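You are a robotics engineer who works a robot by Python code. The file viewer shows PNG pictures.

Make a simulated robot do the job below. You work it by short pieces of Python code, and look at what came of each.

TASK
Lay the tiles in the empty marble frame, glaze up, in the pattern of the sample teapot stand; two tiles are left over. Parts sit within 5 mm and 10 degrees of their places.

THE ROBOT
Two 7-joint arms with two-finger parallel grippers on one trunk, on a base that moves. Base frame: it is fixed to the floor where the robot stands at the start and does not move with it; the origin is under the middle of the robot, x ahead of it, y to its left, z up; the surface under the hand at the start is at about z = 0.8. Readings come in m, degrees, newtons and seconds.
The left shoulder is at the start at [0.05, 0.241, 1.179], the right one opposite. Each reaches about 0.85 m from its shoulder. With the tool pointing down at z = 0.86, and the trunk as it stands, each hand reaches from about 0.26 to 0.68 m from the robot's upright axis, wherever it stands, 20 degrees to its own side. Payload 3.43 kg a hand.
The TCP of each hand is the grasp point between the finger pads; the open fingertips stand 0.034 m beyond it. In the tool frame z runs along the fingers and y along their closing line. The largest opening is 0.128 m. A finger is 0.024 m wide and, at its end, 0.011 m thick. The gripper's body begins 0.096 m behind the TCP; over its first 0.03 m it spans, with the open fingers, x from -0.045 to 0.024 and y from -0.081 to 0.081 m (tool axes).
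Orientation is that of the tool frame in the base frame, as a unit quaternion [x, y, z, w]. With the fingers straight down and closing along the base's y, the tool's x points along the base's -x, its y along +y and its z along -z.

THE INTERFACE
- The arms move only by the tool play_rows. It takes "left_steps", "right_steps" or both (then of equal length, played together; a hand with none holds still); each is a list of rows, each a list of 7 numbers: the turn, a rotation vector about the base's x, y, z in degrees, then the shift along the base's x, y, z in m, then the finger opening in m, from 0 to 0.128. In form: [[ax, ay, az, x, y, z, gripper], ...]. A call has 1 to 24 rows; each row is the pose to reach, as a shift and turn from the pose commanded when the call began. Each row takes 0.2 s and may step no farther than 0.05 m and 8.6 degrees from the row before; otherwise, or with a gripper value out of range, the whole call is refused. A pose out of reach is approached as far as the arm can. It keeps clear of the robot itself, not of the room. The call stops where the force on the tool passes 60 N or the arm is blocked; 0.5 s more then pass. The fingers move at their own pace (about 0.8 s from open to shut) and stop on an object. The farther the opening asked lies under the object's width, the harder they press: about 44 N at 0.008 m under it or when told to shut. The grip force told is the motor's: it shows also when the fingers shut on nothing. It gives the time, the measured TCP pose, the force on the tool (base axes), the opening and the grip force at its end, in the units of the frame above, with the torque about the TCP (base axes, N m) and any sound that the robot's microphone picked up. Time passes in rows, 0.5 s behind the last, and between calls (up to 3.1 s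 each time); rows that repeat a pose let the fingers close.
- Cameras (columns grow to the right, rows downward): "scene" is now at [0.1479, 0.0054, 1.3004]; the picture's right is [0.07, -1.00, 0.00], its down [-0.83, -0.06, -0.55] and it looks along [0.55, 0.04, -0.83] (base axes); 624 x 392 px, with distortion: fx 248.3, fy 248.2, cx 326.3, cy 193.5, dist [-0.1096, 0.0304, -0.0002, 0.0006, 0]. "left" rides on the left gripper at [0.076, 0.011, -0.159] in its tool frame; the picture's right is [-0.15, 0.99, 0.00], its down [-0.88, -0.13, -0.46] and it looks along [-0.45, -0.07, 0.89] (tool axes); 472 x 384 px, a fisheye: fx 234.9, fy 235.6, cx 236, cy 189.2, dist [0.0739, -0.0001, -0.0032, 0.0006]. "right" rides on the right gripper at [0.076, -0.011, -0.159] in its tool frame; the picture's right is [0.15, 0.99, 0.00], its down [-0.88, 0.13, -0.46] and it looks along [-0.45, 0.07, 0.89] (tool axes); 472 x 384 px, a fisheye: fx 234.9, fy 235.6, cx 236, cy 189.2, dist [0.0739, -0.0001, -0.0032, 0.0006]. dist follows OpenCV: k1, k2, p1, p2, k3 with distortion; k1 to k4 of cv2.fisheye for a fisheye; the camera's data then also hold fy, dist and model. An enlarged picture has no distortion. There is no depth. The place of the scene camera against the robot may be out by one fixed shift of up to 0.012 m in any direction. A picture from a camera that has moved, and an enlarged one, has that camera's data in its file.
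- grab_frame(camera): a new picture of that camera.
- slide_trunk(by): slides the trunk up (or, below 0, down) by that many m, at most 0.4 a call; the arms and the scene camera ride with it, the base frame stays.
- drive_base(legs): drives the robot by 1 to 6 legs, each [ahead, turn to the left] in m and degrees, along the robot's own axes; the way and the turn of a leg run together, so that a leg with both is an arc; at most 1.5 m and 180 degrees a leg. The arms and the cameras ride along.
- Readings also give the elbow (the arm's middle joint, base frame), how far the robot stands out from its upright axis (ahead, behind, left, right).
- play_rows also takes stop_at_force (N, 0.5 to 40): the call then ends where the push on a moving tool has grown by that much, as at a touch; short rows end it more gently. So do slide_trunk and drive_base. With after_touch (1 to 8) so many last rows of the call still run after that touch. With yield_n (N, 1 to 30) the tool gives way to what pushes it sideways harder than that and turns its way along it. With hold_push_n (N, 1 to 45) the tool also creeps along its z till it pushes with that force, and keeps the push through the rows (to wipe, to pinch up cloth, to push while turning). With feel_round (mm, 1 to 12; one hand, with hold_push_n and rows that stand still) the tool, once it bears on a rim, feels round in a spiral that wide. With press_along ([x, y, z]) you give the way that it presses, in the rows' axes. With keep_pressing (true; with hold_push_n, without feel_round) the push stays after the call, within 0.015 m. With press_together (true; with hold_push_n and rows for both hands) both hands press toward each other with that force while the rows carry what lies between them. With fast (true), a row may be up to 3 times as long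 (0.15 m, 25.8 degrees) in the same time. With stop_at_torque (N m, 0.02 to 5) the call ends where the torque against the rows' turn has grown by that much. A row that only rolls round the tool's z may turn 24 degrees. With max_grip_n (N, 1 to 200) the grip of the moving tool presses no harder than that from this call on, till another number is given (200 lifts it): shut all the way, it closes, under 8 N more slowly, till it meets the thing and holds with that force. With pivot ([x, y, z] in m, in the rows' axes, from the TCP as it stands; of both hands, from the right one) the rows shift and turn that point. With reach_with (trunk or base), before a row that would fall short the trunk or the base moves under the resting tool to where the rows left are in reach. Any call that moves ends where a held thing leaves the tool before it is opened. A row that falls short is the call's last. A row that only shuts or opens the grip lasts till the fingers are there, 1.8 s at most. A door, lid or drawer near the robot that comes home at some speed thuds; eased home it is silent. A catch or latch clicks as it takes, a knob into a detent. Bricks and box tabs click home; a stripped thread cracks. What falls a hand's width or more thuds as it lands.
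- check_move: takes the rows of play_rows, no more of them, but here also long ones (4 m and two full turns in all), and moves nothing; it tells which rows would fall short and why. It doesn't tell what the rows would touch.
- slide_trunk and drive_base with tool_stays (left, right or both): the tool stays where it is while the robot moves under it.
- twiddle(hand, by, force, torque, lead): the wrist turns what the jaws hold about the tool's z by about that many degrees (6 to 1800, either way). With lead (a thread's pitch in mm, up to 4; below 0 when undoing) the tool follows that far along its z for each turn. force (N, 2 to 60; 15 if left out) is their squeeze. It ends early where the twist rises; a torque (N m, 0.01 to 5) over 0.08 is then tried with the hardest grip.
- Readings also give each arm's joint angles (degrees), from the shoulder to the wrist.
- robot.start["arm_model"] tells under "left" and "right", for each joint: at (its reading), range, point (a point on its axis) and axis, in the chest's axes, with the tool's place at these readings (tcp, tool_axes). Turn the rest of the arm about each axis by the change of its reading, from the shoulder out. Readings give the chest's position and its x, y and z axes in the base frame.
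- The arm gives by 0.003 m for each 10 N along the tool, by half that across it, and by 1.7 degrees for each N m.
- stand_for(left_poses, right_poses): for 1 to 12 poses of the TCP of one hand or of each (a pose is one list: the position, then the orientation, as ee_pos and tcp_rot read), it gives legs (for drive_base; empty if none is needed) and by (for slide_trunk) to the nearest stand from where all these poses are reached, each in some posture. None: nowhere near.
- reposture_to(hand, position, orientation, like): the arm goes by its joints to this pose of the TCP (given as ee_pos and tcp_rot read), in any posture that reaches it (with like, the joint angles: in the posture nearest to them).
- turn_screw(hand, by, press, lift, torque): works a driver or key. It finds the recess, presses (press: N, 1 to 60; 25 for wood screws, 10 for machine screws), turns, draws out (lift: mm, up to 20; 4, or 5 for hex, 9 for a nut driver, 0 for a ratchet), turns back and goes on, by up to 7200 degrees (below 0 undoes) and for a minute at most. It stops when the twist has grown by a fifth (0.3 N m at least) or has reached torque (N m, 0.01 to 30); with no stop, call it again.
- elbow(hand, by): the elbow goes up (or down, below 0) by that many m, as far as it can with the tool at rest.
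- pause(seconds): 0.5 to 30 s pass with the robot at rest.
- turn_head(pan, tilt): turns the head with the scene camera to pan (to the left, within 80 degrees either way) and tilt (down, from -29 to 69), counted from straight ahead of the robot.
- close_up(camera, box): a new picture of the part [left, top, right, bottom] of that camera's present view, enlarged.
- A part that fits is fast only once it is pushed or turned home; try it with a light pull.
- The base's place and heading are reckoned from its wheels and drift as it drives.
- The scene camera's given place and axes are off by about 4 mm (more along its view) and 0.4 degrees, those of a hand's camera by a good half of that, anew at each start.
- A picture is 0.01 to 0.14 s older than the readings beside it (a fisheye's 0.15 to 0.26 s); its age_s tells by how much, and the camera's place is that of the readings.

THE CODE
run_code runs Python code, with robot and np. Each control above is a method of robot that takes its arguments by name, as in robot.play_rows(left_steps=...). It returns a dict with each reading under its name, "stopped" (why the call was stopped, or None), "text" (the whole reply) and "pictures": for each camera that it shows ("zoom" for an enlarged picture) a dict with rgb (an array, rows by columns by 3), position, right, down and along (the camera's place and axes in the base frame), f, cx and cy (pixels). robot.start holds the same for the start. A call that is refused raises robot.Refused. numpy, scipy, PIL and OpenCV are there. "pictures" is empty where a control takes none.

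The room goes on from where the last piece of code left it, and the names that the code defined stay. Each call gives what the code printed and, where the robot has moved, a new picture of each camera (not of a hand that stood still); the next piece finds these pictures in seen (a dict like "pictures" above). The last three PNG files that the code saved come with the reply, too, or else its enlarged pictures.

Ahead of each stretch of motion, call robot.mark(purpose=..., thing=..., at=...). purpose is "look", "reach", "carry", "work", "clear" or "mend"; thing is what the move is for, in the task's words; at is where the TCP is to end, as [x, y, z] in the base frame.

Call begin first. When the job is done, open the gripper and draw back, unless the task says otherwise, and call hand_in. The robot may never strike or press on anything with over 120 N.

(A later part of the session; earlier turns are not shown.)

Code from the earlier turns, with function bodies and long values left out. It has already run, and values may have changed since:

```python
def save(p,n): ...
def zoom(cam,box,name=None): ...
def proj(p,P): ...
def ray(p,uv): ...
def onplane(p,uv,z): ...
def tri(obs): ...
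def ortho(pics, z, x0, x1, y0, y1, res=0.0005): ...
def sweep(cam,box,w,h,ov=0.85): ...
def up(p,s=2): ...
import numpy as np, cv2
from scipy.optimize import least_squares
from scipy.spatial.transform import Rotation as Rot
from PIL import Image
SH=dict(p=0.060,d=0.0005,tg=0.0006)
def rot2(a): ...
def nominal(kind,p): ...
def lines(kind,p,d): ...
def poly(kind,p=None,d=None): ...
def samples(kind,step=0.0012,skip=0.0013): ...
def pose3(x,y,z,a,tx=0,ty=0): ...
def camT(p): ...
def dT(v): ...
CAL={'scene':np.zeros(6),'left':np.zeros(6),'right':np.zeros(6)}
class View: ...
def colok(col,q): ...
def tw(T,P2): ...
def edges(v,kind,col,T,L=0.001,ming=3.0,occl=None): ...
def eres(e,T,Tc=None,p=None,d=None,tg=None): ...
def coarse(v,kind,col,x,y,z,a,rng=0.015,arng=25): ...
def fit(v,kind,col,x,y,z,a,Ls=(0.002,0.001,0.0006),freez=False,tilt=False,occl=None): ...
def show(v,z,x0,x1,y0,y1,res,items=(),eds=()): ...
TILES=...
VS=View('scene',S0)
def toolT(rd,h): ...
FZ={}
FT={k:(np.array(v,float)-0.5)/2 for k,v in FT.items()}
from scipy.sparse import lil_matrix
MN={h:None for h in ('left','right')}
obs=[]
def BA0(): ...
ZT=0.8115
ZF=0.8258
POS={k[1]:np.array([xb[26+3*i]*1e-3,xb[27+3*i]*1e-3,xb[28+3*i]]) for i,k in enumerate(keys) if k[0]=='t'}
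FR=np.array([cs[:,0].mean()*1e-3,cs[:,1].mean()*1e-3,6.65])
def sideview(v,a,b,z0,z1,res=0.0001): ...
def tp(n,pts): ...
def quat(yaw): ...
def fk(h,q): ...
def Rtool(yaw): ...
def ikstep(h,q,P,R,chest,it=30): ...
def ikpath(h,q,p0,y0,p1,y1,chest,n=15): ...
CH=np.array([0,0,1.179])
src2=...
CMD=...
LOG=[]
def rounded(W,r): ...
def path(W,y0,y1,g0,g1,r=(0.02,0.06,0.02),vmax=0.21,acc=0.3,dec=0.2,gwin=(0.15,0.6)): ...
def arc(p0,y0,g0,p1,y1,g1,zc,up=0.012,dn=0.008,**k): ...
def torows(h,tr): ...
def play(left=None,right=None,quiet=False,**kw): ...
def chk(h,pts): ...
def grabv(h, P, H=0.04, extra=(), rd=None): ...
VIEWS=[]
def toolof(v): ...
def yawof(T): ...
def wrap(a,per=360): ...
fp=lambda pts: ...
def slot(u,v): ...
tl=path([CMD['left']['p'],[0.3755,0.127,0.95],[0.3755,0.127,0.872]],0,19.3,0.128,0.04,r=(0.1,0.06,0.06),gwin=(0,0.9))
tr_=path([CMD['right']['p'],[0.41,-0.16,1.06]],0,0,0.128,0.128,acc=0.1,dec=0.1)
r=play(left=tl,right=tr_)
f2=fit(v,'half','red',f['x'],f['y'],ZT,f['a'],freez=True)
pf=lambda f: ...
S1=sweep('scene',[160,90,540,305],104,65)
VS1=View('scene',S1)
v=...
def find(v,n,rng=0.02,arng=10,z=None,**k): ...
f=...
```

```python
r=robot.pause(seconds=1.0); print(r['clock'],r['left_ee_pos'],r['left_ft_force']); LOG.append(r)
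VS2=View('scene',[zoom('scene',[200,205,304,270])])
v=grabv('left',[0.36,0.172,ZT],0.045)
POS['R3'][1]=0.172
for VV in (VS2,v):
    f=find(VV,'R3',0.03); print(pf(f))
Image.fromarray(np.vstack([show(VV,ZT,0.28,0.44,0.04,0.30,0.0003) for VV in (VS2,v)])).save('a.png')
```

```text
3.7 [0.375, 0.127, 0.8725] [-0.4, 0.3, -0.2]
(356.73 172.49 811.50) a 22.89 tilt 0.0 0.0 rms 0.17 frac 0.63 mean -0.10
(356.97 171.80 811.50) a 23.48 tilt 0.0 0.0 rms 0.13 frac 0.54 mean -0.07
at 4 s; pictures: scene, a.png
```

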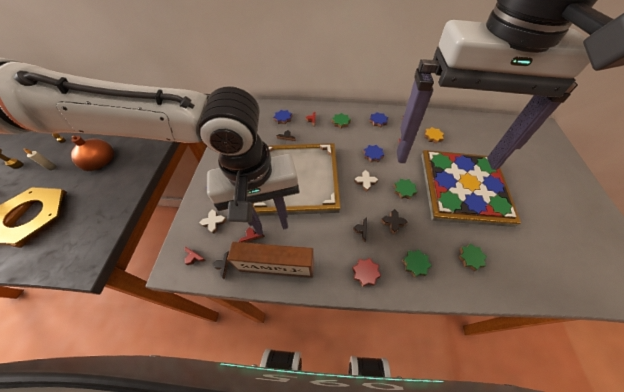

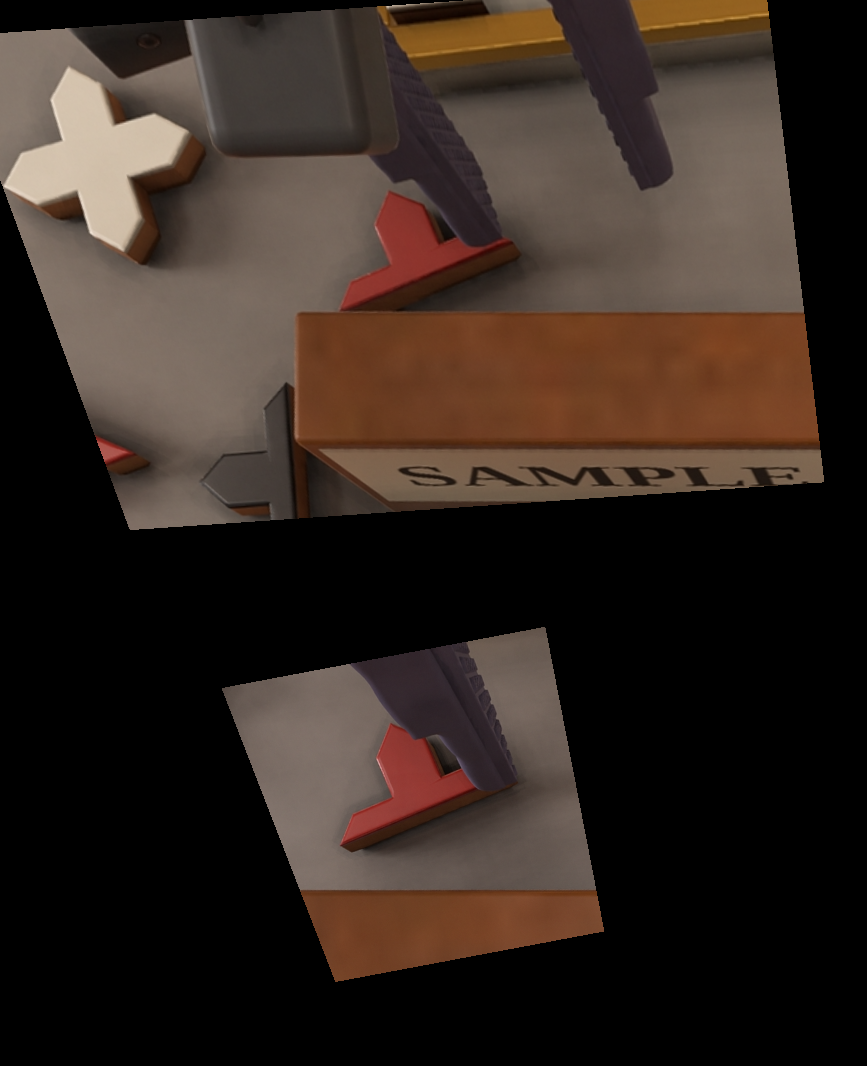

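```python
src3=r'''
OBS=[]   # (key, plane, fit)
def addobs(key,pl,f,minf=0.4):
    if f is not None and f['frac']>minf: OBS.append((key,pl,f)); return True
def sub(e,n=60):
    k=np.linspace(0,len(e['I'])-1,min(n,len(e['I']))).astype(int); e=dict(e); e['rays']=e['rays'][k]; e['I']=e['I'][k]; return e
def BA(apply=True,nfev=25,obs=None):
    global ZT,ZF
    obs=OBS if obs is None else obs
    cams=['scene','left','right']; keys=[];x0=[ZT*1e3,ZF*1e3,SH['p']*1e3,SH['d']*1e3,SH['tg']*1e3,0.3,11.7,34]+list(np.concatenate([CAL[c] for c in cams]))
    for k,pl,f in obs:
        if k not in keys: keys.append(k); x0+=[f['x']*1e3,f['y']*1e3,f['a']]
    vs=[]
    for k,pl,f in obs:
        if not any(f['e']['v'] is u for u in vs): vs.append(f['e']['v'])
    nv=len(x0); x0+=[0]*(6*len(vs)); x0=np.array(x0,float)
    it=[(26+3*keys.index(k),0 if pl=='t' else 1,8+6*cams.index(f['e']['v'].cam),nv+6*[u is f['e']['v'] for u in vs].index(True),sub(f['e'])) for k,pl,f in obs]
    def vadj(v,u):
        A=dT(u); o=v.T0[:3,3]; A[:3,3]+=o-A[:3,:3]@o; return A
    def res(x):
        out=[]; Tc={}
        for i,zi,ci,vi,e in it:
            if vi not in Tc: Tc[vi]=vadj(e['v'],x[vi:vi+6])@e['v'].T0@dT(x[ci:ci+6])
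            r=eres(e,pose3(x[i]*1e-3,x[i+1]*1e-3,x[zi]*1e-3,x[i+2]),Tc[vi],x[2]*1e-3,x[3]*1e-3,x[4]*1e-3)/0.15
            out.append(np.sign(r)*np.sqrt(2*np.log1p(r*r/2))*0.4)
        for (h,sg),uv in FT.items():
            ci=8+6*cams.index(h); M=np.linalg.inv(MN[h]@dT(x[ci:ci+6])); z=FZ[h,sg]
            P=np.array([[s*x[6],sg*(64+x[5]),x[7]] for s in(-1,1)])*1e-3@M[:3,:3].T+M[:3,3]
            out.append(((P[:,:2]/P[:,2:]*z['f']+[z['cx'],z['cy']])-uv).ravel()/1.5)
        out.append(x[8:26]/np.array([8,8,8,.4,.4,.4]+[2.5,2.5,2.5,.3,.3,.3]*2)); out.append([x[5]/0.7,(x[6]-12)/0.5,(x[7]-34)/0.7])
        out.append(x[nv:]/np.tile([.4,.4,.4,.1,.1,.1],len(vs)))
        return np.concatenate(out)
    m=len(res(x0)); Sp=lil_matrix((m,len(x0)),dtype=int); k=0
    for i,zi,ci,vi,e in it:
        n=len(e['I']); Sp[k:k+n,[zi,2,3,4,i,i+1,i+2]+list(range(ci,ci+6))+list(range(vi,vi+6))]=1; k+=n
    Sp[k:k+16+21,5:26]=1; k+=37
    for j in range(nv,len(x0)): Sp[k,j]=1; k+=1
    from scipy.optimize._numdiff import approx_derivative, group_columns
    Sp=Sp.tocsc(); gr=group_columns(Sp); x=x0.copy()
    for _ in range(nfev):
        r=res(x); J=approx_derivative(res,x,method='2-point',abs_step=1e-4,f0=r,sparsity=(Sp,gr)); H=(J.T@J).toarray(); dx=-np.linalg.solve(H+1e-6*np.eye(len(x)),J.T@r)
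        st_=1.
        while st_>0.01 and (res(x+st_*dx)**2).sum()>(r**2).sum(): st_/=2
        x+=st_*dx
        if np.abs(st_*dx).max()<2e-3: break
    sd=np.sqrt(np.diag(np.linalg.inv(H)))
    print('ZT ZF p d tg gap hw tip',x[:8],sd[:8]); print(x[8:26].reshape(3,6)); print('sd',sd[8:26].reshape(3,6)[1:])
    for j,u in enumerate(vs): print(u.cam,x[nv+6*j:nv+6*j+6].round(2),end='; ')
    print()
    if apply:
        ZT,ZF=x[0]*1e-3,x[1]*1e-3; SH.update(p=x[2]*1e-3,d=x[3]*1e-3,tg=x[4]*1e-3)
        for i,c in enumerate(cams): CAL[c]=x[8+6*i:14+6*i].copy()
        for j,u in enumerate(vs): u.adj=vadj(u,x[nv+6*j:nv+6*j+6])
    return {k:x[26+3*i:29+3*i]*[1e-3,1e-3,1] for i,k in enumerate(keys)}
def corner(v,k,rng=0.006):
    o=FR[:2]+rot2(FR[2]+90*k)@np.array([-1.5,-1.5])*SH['p']
    b=coarse(v,'corner','white',o[0],o[1],ZF,FR[2]+90*k,rng,0)
    return fit(v,'corner','white',b[1],b[2],ZF,b[3]) if b[0]>0.3 else None
'''
open('ba.py','w').write(src3); exec(src3)
for k,f in obs: addobs(k if k!=('t','R3') else ('t','R3old'),'t' if k[0]=='t' else 'f',f)
names=('W3','R4','RS','K3','K4','W4','KC','G2')
v1=grabv('left',[0.36,0.172,ZT],0.04,extra=[(slot(-0.08,0.08)+[ZF],0.025),(slot(-0.08,-0.08)+[ZF],0.025)]+[(list(POS[n][:2])+[ZT],0.036) for n in names])
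POS['R3']=np.array([0.357,0.172,23.3])
for n in names+('R3',):
    f=find(v1,n,0.008,4); print(n,pf(f),addobs(('t',n),'t',f))
for k in (0,3): f=corner(v1,k); print(k,pf(f),addobs(('c',k),'f',f))
R1_=sweep('right',[80,40,440,260],80,80); VR1=View('right',R1_)
for n in TILES:
    f=find(VR1,n,0.008,44 if n=='W2' else 4)
    if f: print('R',n,pf(f),addobs(('t',n),'t',f,0.5))
for k in range(4): f=corner(VR1,k); print(k,pf(f),addobs(('c',k),'f',f))
out=BA()
for k,p in out.items():
    if k[0]=='t' and k[1] in POS: POS[k[1]]=p
    if k[0]!='s': print(k,p*[1e3,1e3,1])
```

```text
W3 (392.48 270.54 811.50) a 16.61 tilt 0.0 0.0 rms 0.15 frac 0.74 mean -0.10 True
R4 (315.96 283.80 811.50) a 156.32 tilt 0.0 0.0 rms 0.09 frac 0.68 mean -0.05 True
RS (305.27 -68.91 811.50) a -13.83 tilt 0.0 0.0 rms 0.14 frac 0.95 mean -0.11 True
K3 (398.22 -70.44 811.50) a 87.24 tilt 0.0 0.0 rms 0.11 frac 0.59 mean 0.02 True
K4 (297.73 210.45 811.50) a 94.40 tilt 0.0 0.0 rms 0.15 frac 0.66 mean -0.02 True
W4 (531.13 -72.14 811.50) a 3.36 tilt 0.0 0.0 rms 0.16 frac 0.90 mean -0.13 True
KC (422.85 -132.67 811.50) a -4.38 tilt 0.0 0.0 rms 0.17 frac 0.69 mean -0.06 True
G2 (513.67 -166.96 811.50) a 21.85 tilt 0.0 0.0 rms 0.13 frac 0.63 mean -0.05 True
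R3 (356.59 171.93 811.50) a 22.64 tilt 0.0 0.0 rms 0.12 frac 0.61 mean -0.08 True
0 (449.65 0.73 825.80) a 6.88 tilt 0.0 0.0 rms 0.11 frac 0.96 mean -0.08 True
3 (428.62 179.44 825.80) a 276.74 tilt 0.0 0.0 rms 0.14 frac 0.58 mean -0.07 True
R B3 (624.69 -95.12 811.50) a 28.71 tilt 0.0 0.0 rms 0.09 frac 0.75 mean 0.03 True
R B4 (486.15 287.88 811.50) a 15.40 tilt 0.0 0.0 rms 0.14 frac 0.48 mean 0.05 None
R G2 (513.31 -167.29 811.50) a 21.64 tilt 0.0 0.0 rms 0.09 frac 1.00 mean 0.03 True
R G3 (328.46 -171.73 811.50) a -12.46 tilt 0.0 0.0 rms 0.05 frac 1.00 mean -0.04 True
R G4 (346.96 -293.76 811.50) a 1.16 tilt 0.0 0.0 rms 0.06 frac 1.00 mean 0.00 True
R RS (304.63 -68.52 811.50) a -13.98 tilt 0.0 0.0 rms 0.06 frac 1.00 mean -0.04 True
R W2 (628.37 280.53 811.50) a 14.64 tilt 0.0 0.0 rms 0.12 frac 0.53 mean -0.06 True
R W4 (531.00 -72.36 811.50) a 3.18 tilt 0.0 0.0 rms 0.11 frac 0.98 mean -0.07 True
R KC (422.12 -132.74 811.50) a -4.40 tilt 0.0 0.0 rms 0.10 frac 0.88 mean -0.02 True
R R2 (656.98 -164.03 811.50) a -99.39 tilt 0.0 0.0 rms 0.11 frac 0.74 mean -0.05 True
R K3 (397.75 -70.56 811.50) a 87.04 tilt 0.0 0.0 rms 0.08 frac 0.92 mean 0.05 True
0 (449.46 0.45 825.80) a 6.82 tilt 0.0 0.0 rms 0.08 frac 0.77 mean -0.04 True
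1 (628.33 21.21 825.80) a 96.65 tilt 0.0 0.0 rms 0.07 frac 0.95 mean -0.01 True
2 None None
3 (428.69 179.48 825.80) a 276.71 tilt 0.0 0.0 rms 0.08 frac 0.84 mean 0.00 True
ZT ZF p d tg gap hw tip [811.391 825.598  60.417   0.757   0.207   0.361  11.657  33.811] [1.334 1.331 0.105 0.017 0.037 0.425 0.116 0.673]
[[ 3.743 -2.706 13.714  0.635  0.429 -0.086]
 [ 0.231 -1.409 -0.606  0.186  0.028  0.195]
 [-0.008  2.218  1.895  0.181 -0.257 -0.168]]
sd [[0.308 0.398 1.337 0.067 0.074 0.07 ]
 [0.302 0.412 1.346 0.073 0.073 0.07 ]]
scene [ 0.05  0.01 -0.    0.11  0.31  0.1 ]; right [ 0.16  0.2   0.03  0.01 -0.03 -0.02]; left [ 0.22 -0.34 -0.38  0.01  0.06  0.03]; left [-0.46  0.26  0.16  0.03  0.01 -0.08]; right [ 0.09 -0.09  0.25  0.02 -0.02 -0.02]; 
('t', 'B1') [757.094 173.22   21.735]
('t', 'B2') [ 765.942 -116.719   11.664]
('t', 'B3') [624.413 -95.111  28.78 ]
('t', 'B4') [485.764 287.935  15.472]
('t', 'G1') [751.806  -3.61    1.668]
('t', 'G2') [ 513.302 -167.303   21.693]
('t', 'G3') [ 328.508 -171.869  -12.419]
('t', 'G4') [ 347.128 -293.878    1.212]
('t', 'Y') [ 712.589 -275.515    7.029]
('t', 'RS') [304.606 -68.652 -13.925]
('t', 'W1') [721.644 292.428 -17.378]
('t', 'W3') [392.426 271.371  16.569]
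('t', 'W4') [531.019 -72.425   3.181]
('t', 'KC') [ 422.177 -132.771   -4.393]
('t', 'R1') [754.383  74.141  92.492]
('t', 'R2') [ 656.84  -163.83   -99.128]
('t', 'R3old') [354.336 119.797  19.299]
('t', 'R4') [316.029 285.309 156.165]
('t', 'K1') [663.903 148.835  -8.649]
('t', 'K2') [ 776.072 -216.965  -11.355]
('t', 'K3') [397.649 -70.477  86.999]
('t', 'K4') [297.16  211.611  93.58 ]
('c', 0) [449.462   0.529   6.822]
('c', 1) [628.336  21.383  96.683]
('c', 2) [607.437 200.427 186.751]
('c', 3) [428.572 179.594 276.68 ]
('t', 'R3') [356.258 172.527  22.587]
('t', 'W2') [628.076 280.561  14.693]
at 4 s; pictures: 182_zoom.png, 183_zoom.png, 184_zoom.png
```

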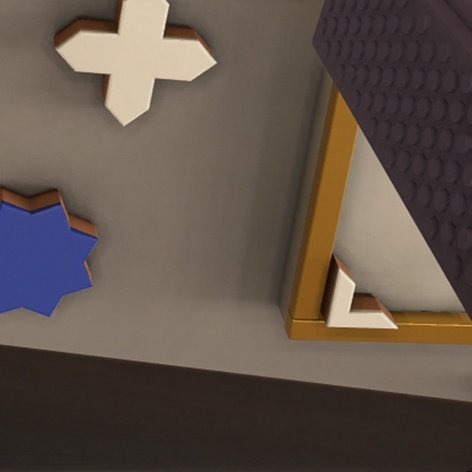

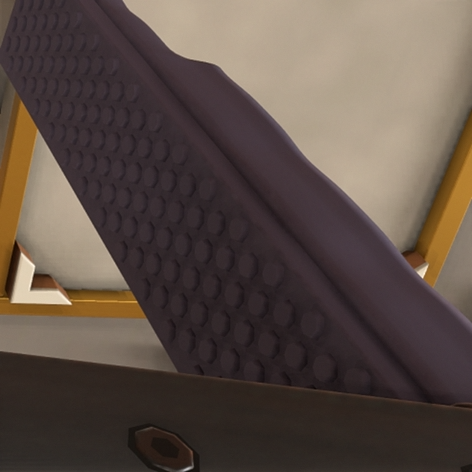

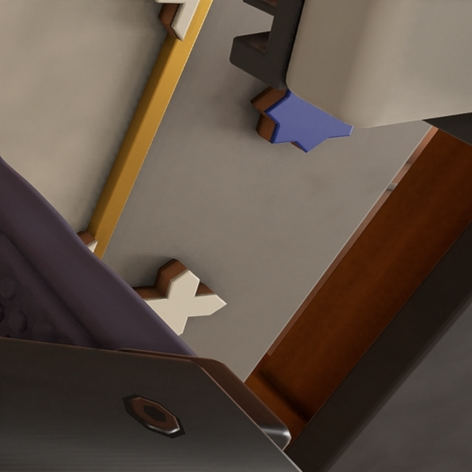

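```python
zt=zoom('left',[194,135,273,214]); 
M=np.linalg.inv(MN['left']@dT(CAL['left']))
im=up(zt,3)
for sg in (-1,1):
    P=np.array([[s*11.66,sg*(39.7/2+0.36),33.8] for s in(-1,1)])*1e-3@M[:3,:3].T+M[:3,3]
    uv=P[:,:2]/P[:,2:]*zt['f']+[zt['cx'],zt['cy']]; print(sg,uv*3+1)
    for u in uv*3+1: cv2.circle(im,(int(round(u[0])),int(round(u[1]))),2,(0,255,255),-1)
Image.fromarray((255*(im[200:1100]/255.)**0.7).astype(np.uint8)).save('a.png')
```

```text
-1 [[386.755 894.13 ]
 [297.396 474.615]]
1 [[1159.932  786.968]
 [1109.482  356.413]]
at 4 s; pictures: a.png
```

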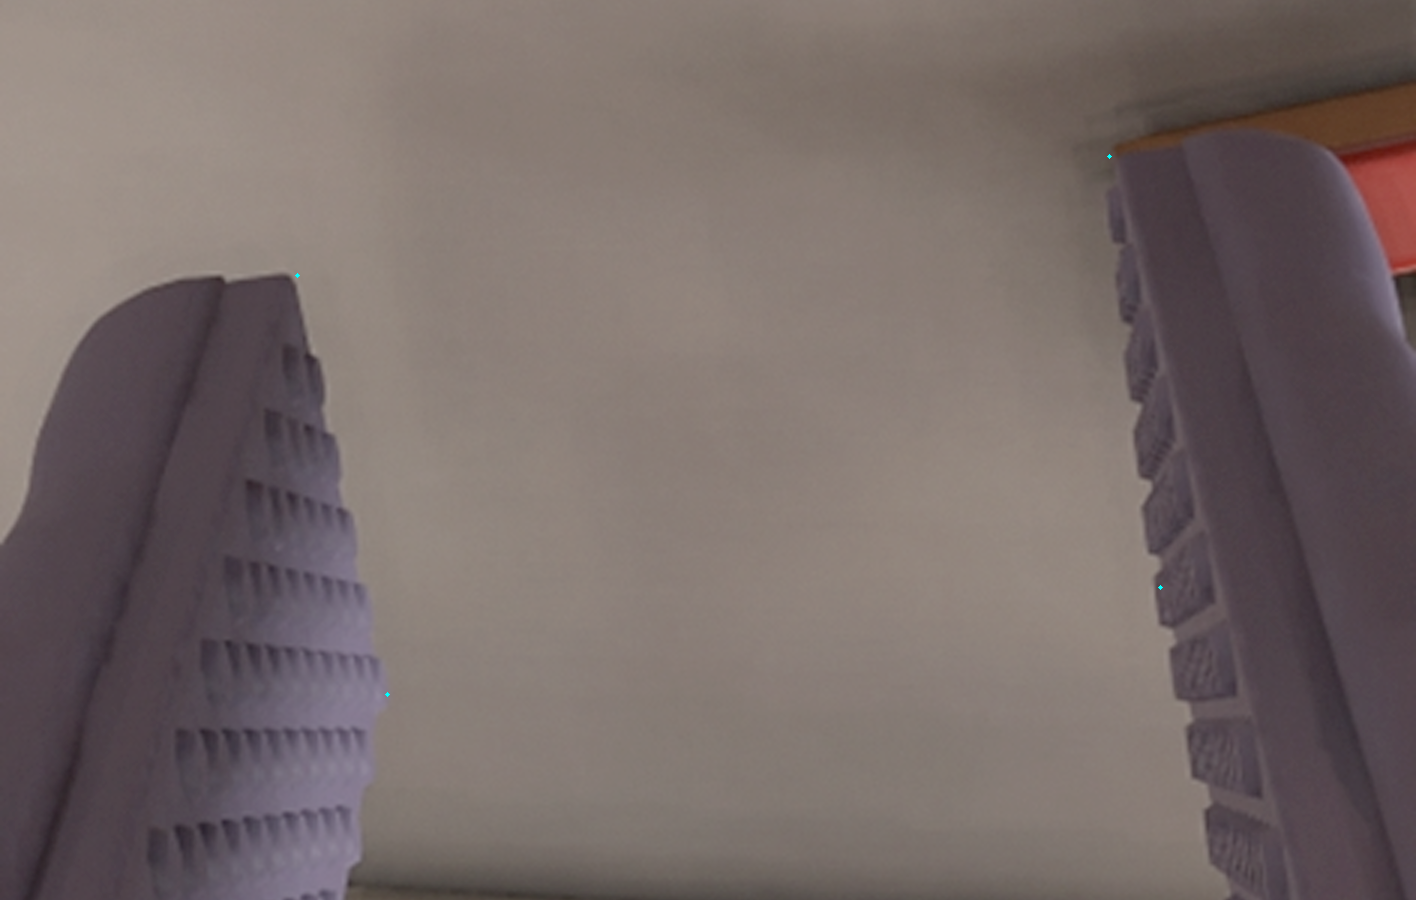

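```python
src3=src3.replace('x[5]/0.7','(x[5]-0.5)/0.15'); OBS_=OBS; exec(src3); OBS=OBS_
out=BA()
cs=np.array([out['c',k] for k in range(4)]); print([np.linalg.norm(cs[k,:2]-cs[k-1,:2]) for k in range(4)])
e_=cs[1,:2]-cs[0,:2]+cs[2,:2]-cs[3,:2]; g_=cs[3,:2]-cs[0,:2]+cs[2,:2]-cs[1,:2]
FR=np.array([*cs[:,:2].mean(0),(np.degrees(np.arctan2(e_[1],e_[0]))+np.degrees(np.arctan2(g_[1],g_[0]))-90)/2]); print(FR*[1e3,1e3,1])
for k,p in out.items():
    if k[0]=='t' and k[1] in POS: POS[k[1]]=p
g=POS['R3'][:2]+rot2(POS['R3'][2])@[0.0225,0]
robot.mark(purpose='reach',thing='red half-cross tile',at=[*g,0.836])
c=CMD['left']
r=play(left=path([c['p'],[*g,0.872],[*g,0.860]],c['yaw'],POS['R3'][2],0.04,0.04,r=(0.02,0.02,0.012)))
v=grabv('left',[*POS['R3'][:2],ZT],0.036)
f=find(v,'R3',0.01,6); f2=fit(v,'half','red',f['x'],f['y'],ZT,f['a'],freez=True); print(pf(f));print(pf(f2),POS['R3'])
print(np.linalg.inv(toolof(v))@f['T'])
Image.fromarray(show(v,ZT,f['x']-0.03,f['x']+0.05,f['y']-0.04,f['y']+0.04,0.0001,[('half',f['T'])],[f['e']])).save('a.png')
```

```text
ZT ZF p d tg gap hw tip [811.813 826.016  60.423   0.758   0.204   0.509  11.683  33.874] [0.96  0.952 0.105 0.018 0.038 0.144 0.094 0.653]
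[[ 3.657 -2.82  13.304  0.605  0.428 -0.085]
 [ 0.252 -1.464 -0.995  0.169  0.023  0.192]
 [ 0.009  2.323  1.469  0.203 -0.261 -0.168]]
sd [[0.309 0.396 0.763 0.067 0.074 0.07 ]
 [0.302 0.411 0.764 0.074 0.073 0.07 ]]
scene [ 0.05  0.01 -0.    0.11  0.29  0.1 ]; right [ 0.19  0.22  0.06  0.01 -0.03 -0.02]; left [ 0.27 -0.29 -0.37  0.01  0.08  0.03]; left [-0.53  0.18  0.1   0.04 -0.   -0.07]; right [ 0.08 -0.07  0.26  0.02 -0.02 -0.02]; 
[np.float64(0.18030790575068184), np.float64(0.1800457454969394), np.float64(0.18054802724607988), np.float64(0.17998274142452317)]
[528.164 100.534   6.674]
left rows 5 t 5.1 cmd [376.8 181.  860. ] yaw 22.6 err mm [-1.   1.1 -2.1] deg [-0.09 -0.13  0.24] F [0.3, 1.0, -0.8] gap 0.0397 gf 0.1 q [92.0, 46.5, -109.3, 119.6, 82.1, -73.7, 96.8]
(354.52 172.29 811.81) a 22.61 tilt 0.0 0.0 rms 0.11 frac 1.00 mean -0.06
(355.11 172.35 809.89) a 22.61 tilt 0.0 0.0 rms 0.06 frac 0.99 mean 0.01 [ 0.356  0.172 22.601]
[[-1.    -0.004 -0.002  0.023]
 [-0.004  1.    -0.005  0.   ]
 [ 0.002 -0.005 -1.     0.046]
 [ 0.     0.     0.     1.   ]]
at 5 s; pictures: scene, left, a.png
```

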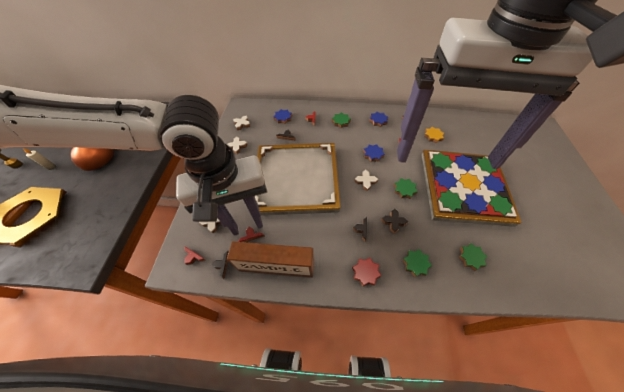

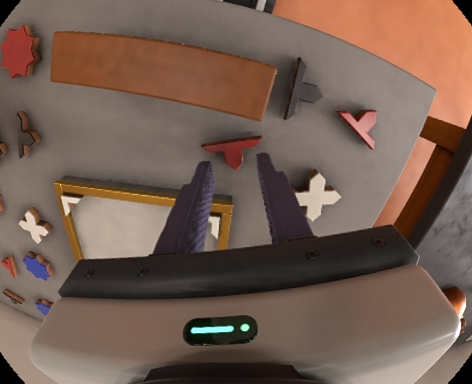

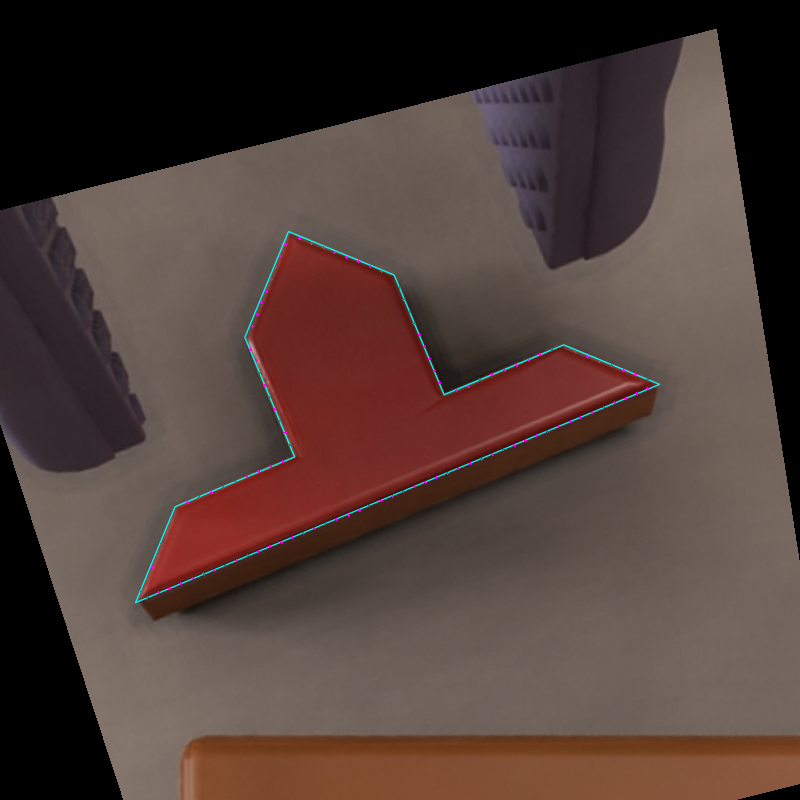

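```python
print(r['pictures']['left']['position'], v.base['position'], v.base['age_s'], r['left_ee_pos'], r['chest position'])
g2=robot.grab_frame(camera='left'); print(g2['text'], g2['pictures']['left']['position']*1e3)
for rr in LOG:
    T,_,_=fk('left',rr['left_joint angles']); print(rr['clock'],((T[:3,3]+CH)*1e3).round(1), np.array(rr['left_ee_pos'])*1e3, rr['chest position'],rr['trunk travel left (down, up)'])
names=('W3','R4','RS','K3','K4')
v2=grabv('left',[*POS['R3'][:2],ZT],0.036,extra=[(slot(-0.08,0.08)+[ZF],0.025),(slot(-0.08,-0.08)+[ZF],0.025)]+[(list(POS[n][:2])+[ZT],0.036) for n in names])
fs=[(('t',n),'t',find(v2,n,0.008,4)) for n in names+('R3',)]+[(('c',k),'f',corner(v2,k)) for k in (0,3)]
for k,pl,f in fs: print(k,pf(f),out.get(k)*[1e3,1e3,1])
def resect(v,fs,poses,sig=(1,1,1,.15,.15,.15)):
    fs=[(k,pl,f) for k,pl,f in fs if f and f['frac']>0.3]; Tc0=v.T0@dT(CAL[v.cam]); o=v.T0[:3,3]
    def A(u):
        M=dT(u); M[:3,3]+=o-M[:3,:3]@o; return M
    def res(u):
        R=[]
        for k,pl,f in fs:
            p=poses[k]; r=eres(sub(f['e']),pose3(p[0],p[1],ZT if pl=='t' else ZF,p[2]),A(u)@Tc0)/0.15; R.append(np.sign(r)*np.sqrt(2*np.log1p(r*r/2))*0.4)
        return np.concatenate(R+[u/np.array(sig)])
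    s=least_squares(res,np.zeros(6),diff_step=None); v.adj=A(s.x); return s.x,np.sqrt(np.diag(np.linalg.inv(s.jac.T@s.jac)))
print(resect(v2,fs,out)); print(toolof(v2)[:3,3]*1e3)
```

```text
Traceback (most recent call last):
  File "code20", line 2, in <module>
    print(r['pictures']['left']['position'], v.base['position'], v.base['age_s'], r['left_ee_pos'], r['chest position'])
          ~~~~~~~~~~~~~^^^^^^^^
KeyError: 'left'
at 5 s; pictures: none, as the robot has not moved
```

```python
print(r['pictures'].keys(), seen['left']['position']*1e3, v.base['position']*1e3, v.base['age_s'], r['left_ee_pos'], r['chest position'])
g2=robot.grab_frame(camera='left'); print(g2['text'], g2['pictures']['left']['position']*1e3)
for rr in LOG:
    T,_,_=fk('left',rr['left_joint angles']); print(rr['clock'],((T[:3,3]+CH)*1e3).round(1), np.array(rr['left_ee_pos'])*1e3, rr['chest position'],rr['trunk travel left (down, up)'])
names=('W3','R4','RS','K3','K4')
v2=grabv('left',[*POS['R3'][:2],ZT],0.036,extra=[(slot(-0.08,0.08)+[ZF],0.025),(slot(-0.08,-0.08)+[ZF],0.025)]+[(list(POS[n][:2])+[ZT],0.036) for n in names])
fs=[(('t',n),'t',find(v2,n,0.008,4)) for n in names+('R3',)]+[(('c',k),'f',corner(v2,k)) for k in (0,3)]
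for k,pl,f in fs: print(k,pf(f),out.get(k)*[1e3,1e3,1])
def resect(v,fs,poses,sig=(1,1,1,.15,.15,.15)):
    fs=[(k,pl,f) for k,pl,f in fs if f and f['frac']>0.3]; Tc0=v.T0@dT(CAL[v.cam]); o=v.T0[:3,3]
    def A(u):
        M=dT(u); M[:3,3]+=o-M[:3,:3]@o; return M
    def res(u):
        R=[]
        for k,pl,f in fs:
            p=poses[k]; r=eres(sub(f['e']),pose3(p[0],p[1],ZT if pl=='t' else ZF,p[2]),A(u)@Tc0)/0.15; R.append(np.sign(r)*np.sqrt(2*np.log1p(r*r/2))*0.4)
        return np.concatenate(R+[u/np.array(sig)])
    s=least_squares(res,np.full(6,0.01)); v.adj=A(s.x); return s.x,np.sqrt(np.diag(np.linalg.inv(s.jac.T@s.jac)))
print(toolof(v2)[:3,3]*1e3); print(resect(v2,fs,out)); print(toolof(v2)[:3,3]*1e3)
```

```text
dict_keys([]) [ 300.1  162.9 1017.1] [ 300.1  162.9 1017.1] 0.161 [0.3758, 0.1821, 0.8579] [0.0005, 0.0001, 1.1792]
taken [ 300.1  162.9 1017.1]
2.5 [374.8 126.3 870.1] [375.1 126.9 872.4] [0.0004, 0.0005, 1.1796] [-0.35, 0.051]
3.7 [374.2 126.1 870.1] [375.  127.  872.5] [0.0004, 0.0005, 1.1796] [-0.35, 0.051]
5.1 [376.1 181.8 858.2] [375.8 182.1 857.9] [0.0005, 0.0001, 1.1792] [-0.35, 0.051]
('t', 'W3') (390.49 270.50 811.81) a 16.65 tilt 0.0 0.0 rms 0.14 frac 0.57 mean -0.08 [392.196 271.271  16.573]
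('t', 'R4') (314.61 284.52 811.81) a 156.40 tilt 0.0 0.0 rms 0.12 frac 0.92 mean -0.09 [317.06  281.747 156.592]
('t', 'RS') (303.43 -67.46 811.81) a -13.84 tilt 0.0 0.0 rms 0.15 frac 0.73 mean -0.09 [304.38  -68.636 -13.929]
('t', 'K3') (395.96 -69.04 811.81) a 86.50 tilt 0.0 0.0 rms 0.17 frac 0.62 mean 0.06 [397.416 -70.478  87.004]
('t', 'K4') (296.23 211.31 811.81) a 95.55 tilt 0.0 0.0 rms 0.17 frac 0.60 mean -0.01 [297.126 211.155  94.167]
('t', 'R3') (354.52 172.29 811.81) a 22.59 tilt 0.0 0.0 rms 0.12 frac 0.99 mean -0.07 [356.018 172.388  22.601]
('c', 0) (447.26 1.56 826.02) a 6.64 tilt 0.0 0.0 rms 0.08 frac 0.92 mean -0.06 [449.216   0.514   6.814]
('c', 3) (426.48 179.50 826.02) a 276.80 tilt 0.0 0.0 rms 0.08 frac 0.64 mean -0.04 [428.322 179.607 276.687]
[375.544 181.267 857.829]
(array([ 0.911,  0.091,  1.059,  0.001, -0.049, -0.046]), array([0.143, 0.143, 0.107, 0.027, 0.038, 0.015]))
[376.604 181.301 858.952]
at 5 s; pictures: 197_zoom.png, 198_zoom.png, 199_zoom.png
```

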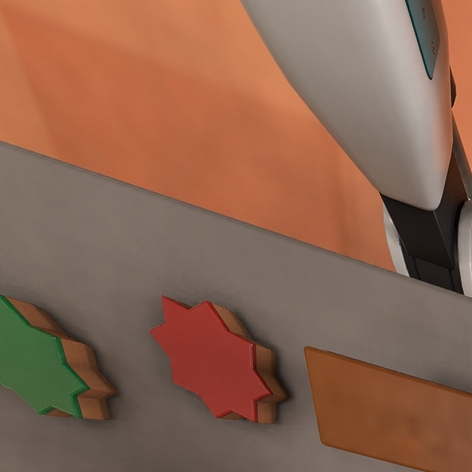

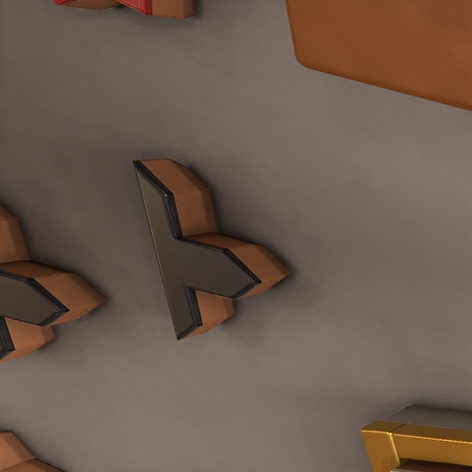

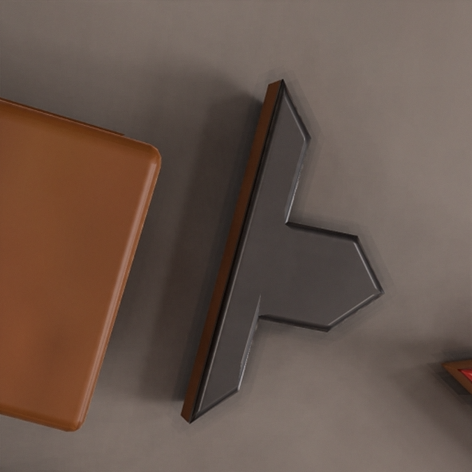

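```python
POS['R4']=np.array([0.3160,0.2853,156.2]); out['t','R4']=POS['R4']
src4=r'''
PF=0.060
def slotp(i,j,a=0): return np.array([*(FR[:2]+rot2(FR[2])@np.array([i,j])*PF),FR[2]+a])
def look(h,P,H=0.038,extra=()):
    v=grabv(h,P,H,extra); T=toolof(v); d=0.65*(CMD[h]['p']-T[:3,3]); v.T0=v.T0.copy(); v.T0[:3,3]+=d; v.noise=d/0.65
    return v
def hold(h,g,n=1): c=CMD[h]; return [(c['p'].copy(),c['yaw'],g)]*n
def pick_carry(h,gp,gy,tp,ty,zc=0.888,force=15,thing='tile',up=0.016):
    c=CMD[h]; gp=np.array(gp); tp=np.array(tp)
    robot.mark(purpose='reach',thing=thing,at=list(map(float,gp)))
    mid=np.array([gp[0],gp[1],c['p'][2]-0.35*(c['p'][2]-gp[2])])
    tr=path([c['p'],mid,gp],c['yaw'],gy,c['g'],c['g'],r=(0.01,0.01,0.005),dec=0.12)
    tr=[(p,gy if i>0 else y,g) for i,(p,y,g) in enumerate(tr)] if abs(gy-c['yaw'])<6 else tr
    r=play(**{h:tr+[(gp,gy,c['g'])]+[(gp,gy,0.)]*2},max_grip_n=force)
    if r['stopped']: return r
    if r[h+'_finger_gap']<0.008: print('EMPTY GRIP'); return r
    robot.mark(purpose='carry',thing=thing,at=list(map(float,tp)))
    return play(**{h:arc(gp,gy,0,tp,ty,0,zc,up=up)})
'''
open('job.py','w').write(src4); exec(src4)
s=slotp(-1.5,-0.5,0); t=s[:2]+rot2(s[2])@[0.0225,0]
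gp=np.array([*(CMD['left']['p'][:2]+[-0.0004,-0.0002]),0.8365])
r=pick_carry('left',gp,22.6,[*t,0.868],s[2],thing='red half-cross tile')
v=look('left',[*s[:2],ZF+0.017],0.036,extra=[(slot(-0.08,0.08)+[ZF],0.025),(slot(-0.08,-0.08)+[ZF],0.025)])
print(v.noise*1e3)
zh=CMD['left']['p'][2]-(0.8365-ZT)
b=coarse(v,'half','red',s[0],s[1],zh,s[2],0.008,6); fh=fit(v,'half','red',b[1],b[2],zh,b[3]); print('held',pf(fh),s*[1e3,1e3,1])
print(pf(fit(v,'half','red',b[1],b[2],zh,b[3],freez=True))); print(pf(fit(v,'half','red',b[1],b[2],zh,b[3],freez=True,tilt=True)))
fs=[(('c',k),'f',corner(v,k)) for k in (0,3)]
for k,pl,f in fs: print(k,pf(f),out.get(k)*[1e3,1e3,1])
Image.fromarray(show(v,ZF,0.41,0.50,-0.02,0.21,0.00015,[('half',fh['T'])]+[('corner',f['T']) for k,pl,f in fs if f],[fh['e']])).save('a.png')
```

```text
left rows 7 t 8.5 cmd [376.4 180.8 836.5] yaw 22.6 err mm [-0.2  0.6  0.2] deg [-0.09 -0.13  0.13] F [1.1, -0.1, 0.4] gap 0.0154 gf 12.1 q [89.2, 45.5, -110.3, 118.0, 79.2, -71.8, 97.1]
left rows 9 t 10.6 cmd [464.6  62.9 868. ] yaw 6.7 err mm [-0.9 -1.4 -2. ] deg [-0.11 -0.01  0.21] F [0.1, 0.8, -0.2] gap 0.0154 gf 12.8 q [89.0, 20.5, -103.1, 90.8, 88.9, -76.4, 77.5]
[0.444 1.207 0.281]
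held (442.11 59.28 843.31) a 7.93 tilt 0.0 0.0 rms 0.05 frac 0.73 mean 0.00 [442.261  60.278   6.674]
(442.09 59.28 843.38) a 7.93 tilt 0.0 0.0 rms 0.05 frac 0.73 mean -0.00
(441.93 59.17 843.97) a 8.47 tilt 1.5 1.1 rms 0.05 frac 0.73 mean 0.00
('c', 0) None [449.216   0.514   6.814]
('c', 3) (429.04 179.51 826.02) a 276.87 tilt 0.0 0.0 rms 0.08 frac 0.59 mean -0.02 [428.322 179.607 276.687]
at 11 s; pictures: scene, left, a.png
```

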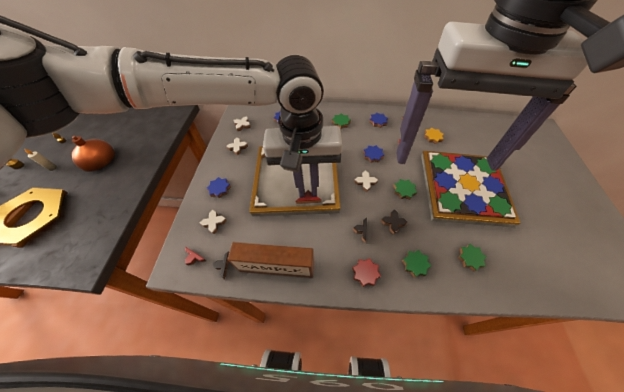

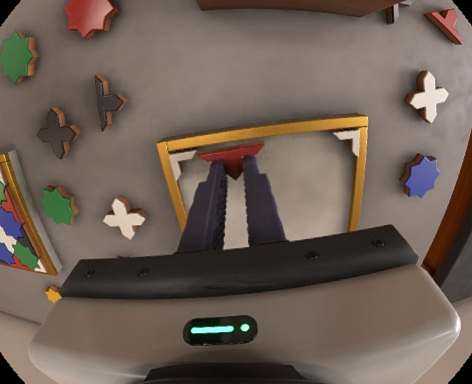

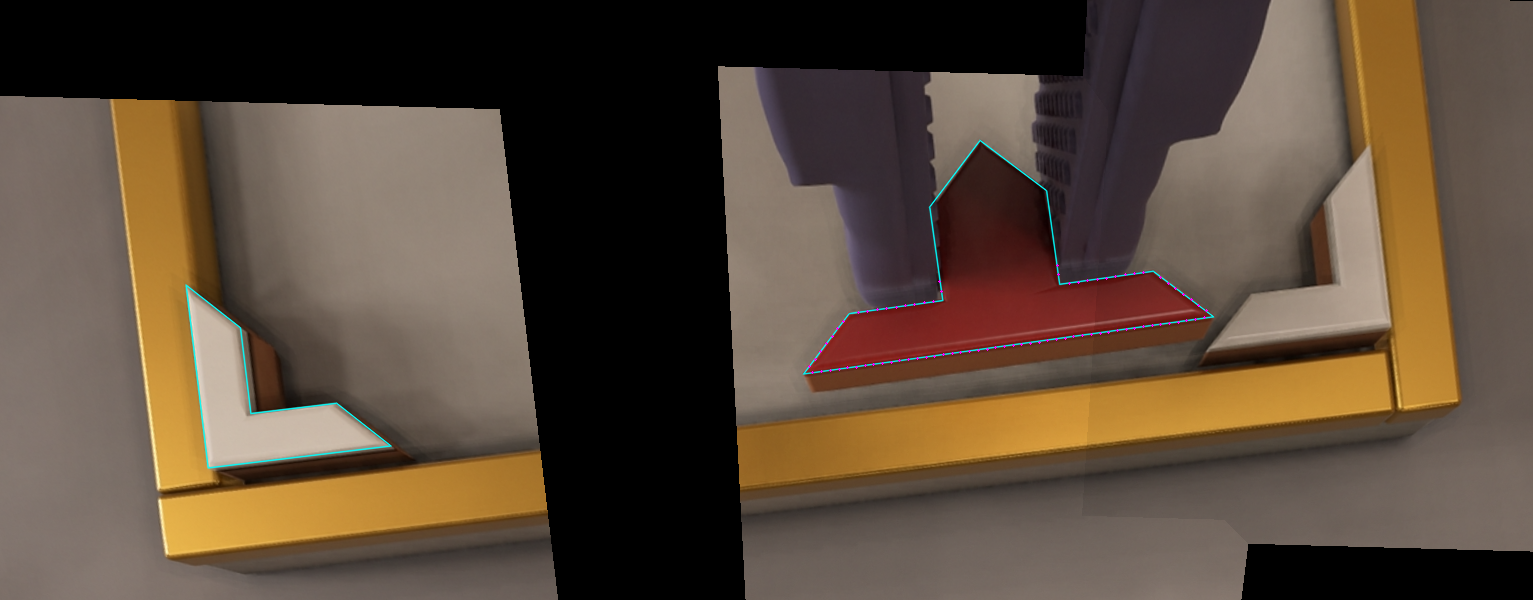

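```python
src5=r'''
def colok(col,q):
    L,a,b=q[...,0],q[...,1],q[...,2]
    if col=='white': return (L>WTH[0])&(np.hypot(a,b)<24)
    if col=='black': return (L<50)&(np.hypot(a,b)<11)
    if col=='red': return (a>17)&(b<a*0.9)
    if col=='green': return a<-9
    if col=='blue': return (b<-9)
    if col=='yellow': return (b>32)&(L>35)
WTH=[55]
def mkoccl(v,gap,held=None):
    if v.cam=='scene': return lambda E: np.zeros(len(E),bool)
    Tt=toolof(v); hulls=[]
    def hull(P):
        C=v.tocam(P); return cv2.convexHull((C[:,:2]/C[:,2:]*1000).astype(np.float32))
    for sg in (-1,1):
        for z0,z1,t0,t1 in ((0.0345,0.008,0.0118,0.0135),(0.014,-0.096,0.0175,0.027)):
            P=[[x,sg*(gap/2+y),z] for x in (-0.0125,0.0125) for z,t in ((z0,t0),(z1,t1)) for y in (-0.0004,t)]
            hulls.append(hull(np.array(P)@Tt[:3,:3].T+Tt[:3,3]))
    hp=[]
    if held is not None:
        k,T=held
        for dz in (0,-0.004,-0.008,-0.012):
            C=v.tocam(tw(T,poly(k,d=SH['d']-0.0008))+[0,0,dz]); hp.append((C[:,:2]/C[:,2:]*1000).astype(np.float32))
    def oc(E):
        C=v.tocam(E); n=C[:,:2]/C[:,2:]*1000; Q=(E-Tt[:3,3])@Tt[:3,:3]
        m=Q[:,0]<0.076-0.80*(Q[:,2]+0.1595)
        for H in hulls+hp: m|=np.array([cv2.pointPolygonTest(H,(float(a),float(b)),False)>=0 for a,b in n])
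        return m
    return oc
def oT(o): return pose3(o['p'][0],o['p'][1],ZT if o['pl']=='t' else ZF,o['p'][2])
def visible(h,rad=0.2):
    c=CMD[h]; L=[]
    for n,o in WM.items():
        q=rot2(c['yaw']).T@(o['p'][:2]-c['p'][:2]); hh=c['p'][2]+0.16-ZT
        if -0.076-0.33*hh-0.01<q[0]<-0.076+0.8*hh+0.015 and abs(q[1])<rad: L.append(n)
    return L
def ocen(o):
    T=oT(o); return (tw(T,np.array([[0.011,0.011]]))[0],0.024) if o['kind']=='corner' else (T[:3,3],0.035)
def locate(v,names,oc,sig=(1,1,1,.12,.12,.12),Ls=(0.002,0.001,0.0006)):
    Tc0=v.T0@dT(CAL[v.cam]); o=v.T0[:3,3]; u=np.full(6,1e-3)
    def A(u):
        M=dT(u); M[:3,3]+=o-M[:3,:3]@o; return M
    for L in Ls:
        v.adj=A(u); es=[(n,edges(v,WM[n]['kind'],WM[n]['col'],oT(WM[n]),L,occl=oc)) for n in names]; es=[(n,e) for n,e in es if len(e['I'])>8]
        if not es: print('no references'); return u,None
        Ts=[oT(WM[n]) for n,e in es]; wt=[WM[n].get('w',1)*np.sqrt(min(1,40/len(e['I']))) for n,e in es]; w=np.concatenate([np.full(len(e['I']),a) for (n,e),a in zip(es,wt)])
        def raw(u): Tc=A(u)@Tc0; return np.concatenate([eres(e,T,Tc) for (n,e),T in zip(es,Ts)])
        for it in range(8):
            r=raw(u); J=np.stack([(raw(u+np.eye(6)[k]*1e-3)-r)/1e-3 for k in range(6)],1); sc=max(0.15,L*250)
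            W=w**2/(1+(r/sc)**2)/0.3**2; H=J.T@(J*W[:,None])+np.diag(1/np.array(sig)**2); u=u-np.linalg.solve(H,J.T@(W*r)+u/np.array(sig)**2)
    v.adj=A(u); return u,np.sqrt(np.diag(np.linalg.inv(H)))
def infr(p): 
    q=rot2(FR[2]).T@(np.array(p[:2])-FR[:2]); return np.array([q[0]*1e3,q[1]*1e3,p[2]-FR[2]])
PER={'star':45,'cross':90,'half':360,'corner':360}
def report(v,names,oc,update=True):
    for n in names:
        o=WM[n]; f=fit(v,o['kind'],o['col'],o['p'][0],o['p'][1],oT(o)[2,3],o['p'][2],Ls=(0.0015,0.0008,0.0006),occl=oc)
        if f is None or f['frac']<0.3: print('  ',n,'not seen well',None if f is None else round(f['frac'],2)); continue
        p=np.array([f['x'],f['y'],f['a']]); d=(p-o['p'])*[1e3,1e3,1]; s=''
        if 'slot' in o: e=infr(p)-infr(o['slot']); e[2]=wrap(e[2],PER[o['kind']]); s=' off slot %s'%e.round(2)
        print('  ',n,'d',d.round(2),'frac %.2f rms %.2f'%(f['frac'],f['rms'])+s); v.fits[n]=f
        if update and f['frac']>0.55 and o['kind']!='corner' and (o.get('w',1)<0.9 or np.abs(d[:2]).max()>0.35): o['p']=p; o['w']=1
def survey(h,held=None,target=None,rad=0.17,rep=True):
    c=CMD[h]; names=[n for n in visible(h,rad) if n!=held]
    P,H=((c['p'][0],c['p'][1],c['p'][2]-0.028),0.042)
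    v=look(h,P,H,extra=[ocen(WM[n]) for n in names]); v.fits={}; gap=LOG[-1][h+'_finger_gap']; hd=None
    if held:
        o=WM[held]; T=toolof(v)@o['inhand']; hd=(o['kind'],T)
    oc=mkoccl(v,gap,hd); u,sd=locate(v,names,oc); v.oc=oc; v.names=names
    print('view adj',u.round(2),'sd',None if sd is None else sd.round(2),'tcp-cmd',((toolof(v)[:3,3]-c['p'])*1e3).round(2),'yaw err %.2f'%wrap(yawof(toolof(v))-c['yaw']))
    if rep: report(v,names,oc)
    return v
def heldfit(v,n):
    o=WM[n]; Tt=toolof(v); T=Tt@o['inhand']; a=np.degrees(np.arctan2(T[1,0],T[0,0])); oc=mkoccl(v,LOG[-1][v.cam+'_finger_gap']+0.002)
    f=fit(v,o['kind'],o['col'],T[0,3],T[1,3],T[2,3],a,Ls=(0.003,0.0015,0.0008,0.0006),occl=oc)
    fz=fit(v,o['kind'],o['col'],f['x'],f['y'],f['z'],f['a'],Ls=(0.0008,0.0006),freez=True,occl=oc)
    ft=fit(v,o['kind'],o['col'],f['x'],f['y'],f['z'],f['a'],Ls=(0.0008,0.0006),freez=True,tilt=True,occl=oc)
    print('expected',(T[:3,3]*1e3).round(2),round(a,2)); print('held ',pf(f)); print('freez',pf(fz)); print('tilt ',pf(ft)); return f,fz,ft
def pic(v,items=(),eds=(),z=None,H=0.075,name='a.png',res=0.00017,cen=None):
    c=CMD[v.cam]['p'] if cen is None else cen; z=ZF if z is None else z
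    it=[(WM[n]['kind'],oT(WM[n]),(255,255,0)) for n in getattr(v,'names',[])]+list(items)
    Image.fromarray(show(v,z,c[0]-H,c[0]+H,c[1]-H,c[1]+H,res,it,eds)).save(name)
'''
open('loc.py','w').write(src5); exec(src5)
WM={n:dict(kind=TILES[n][0],col=TILES[n][1],p=POS[n].copy(),pl='t',w=0.7) for n in TILES}
for k in range(4): WM['c%d'%k]=dict(kind='corner',col='white',p=out['c',k].copy(),pl='f',w=1.3)
def settool(n,h,gp,gy):
    Tt=np.eye(4); Tt[:3,:3]=Rtool(gy); Tt[:3,3]=gp; WM[n]['inhand']=np.linalg.inv(Tt)@oT(WM[n])
settool('R3','left',[*(POS['R3'][:2]+rot2(22.6)@[0.0225,0]),0.8365],22.6)
v=survey('left',held='R3',rad=0.22); f,fz,ft=heldfit(v,'R3'); print(infr([f['x'],f['y'],f['a']]))
pic(v,[('half',f['T'])],[f['e']])
```

```text
view adj [-0.09 -0.93 -0.05  0.25  0.24 -0.08] sd [0.2  0.17 0.07 0.03 0.05 0.02] tcp-cmd [-0.93 -0.76 -0.49] yaw err 0.27
   W3 d [-0.02 -0.11 -0.01] frac 0.86 rms 0.13
   W4 d [ 0.15 -0.08 -0.06] frac 1.00 rms 0.06
   KC d [-0.11  0.45 -0.11] frac 0.65 rms 0.14
   K3 d [0.1  0.14 0.13] frac 0.78 rms 0.14
   K4 not seen well 0.24
   c0 d [-0.09  0.05 -0.21] frac 0.86 rms 0.05
   c3 d [ 0.02  0.01 -0.07] frac 0.80 rms 0.05
expected [441.28  59.4  842.89] 6.94
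held  (441.93 59.11 842.89) a 9.29 tilt 0.0 0.0 rms 0.16 frac 0.38 mean 0.02
freez None
tilt  None
[-90.467 -31.126   2.612]
at 11 s; pictures: a.png
```

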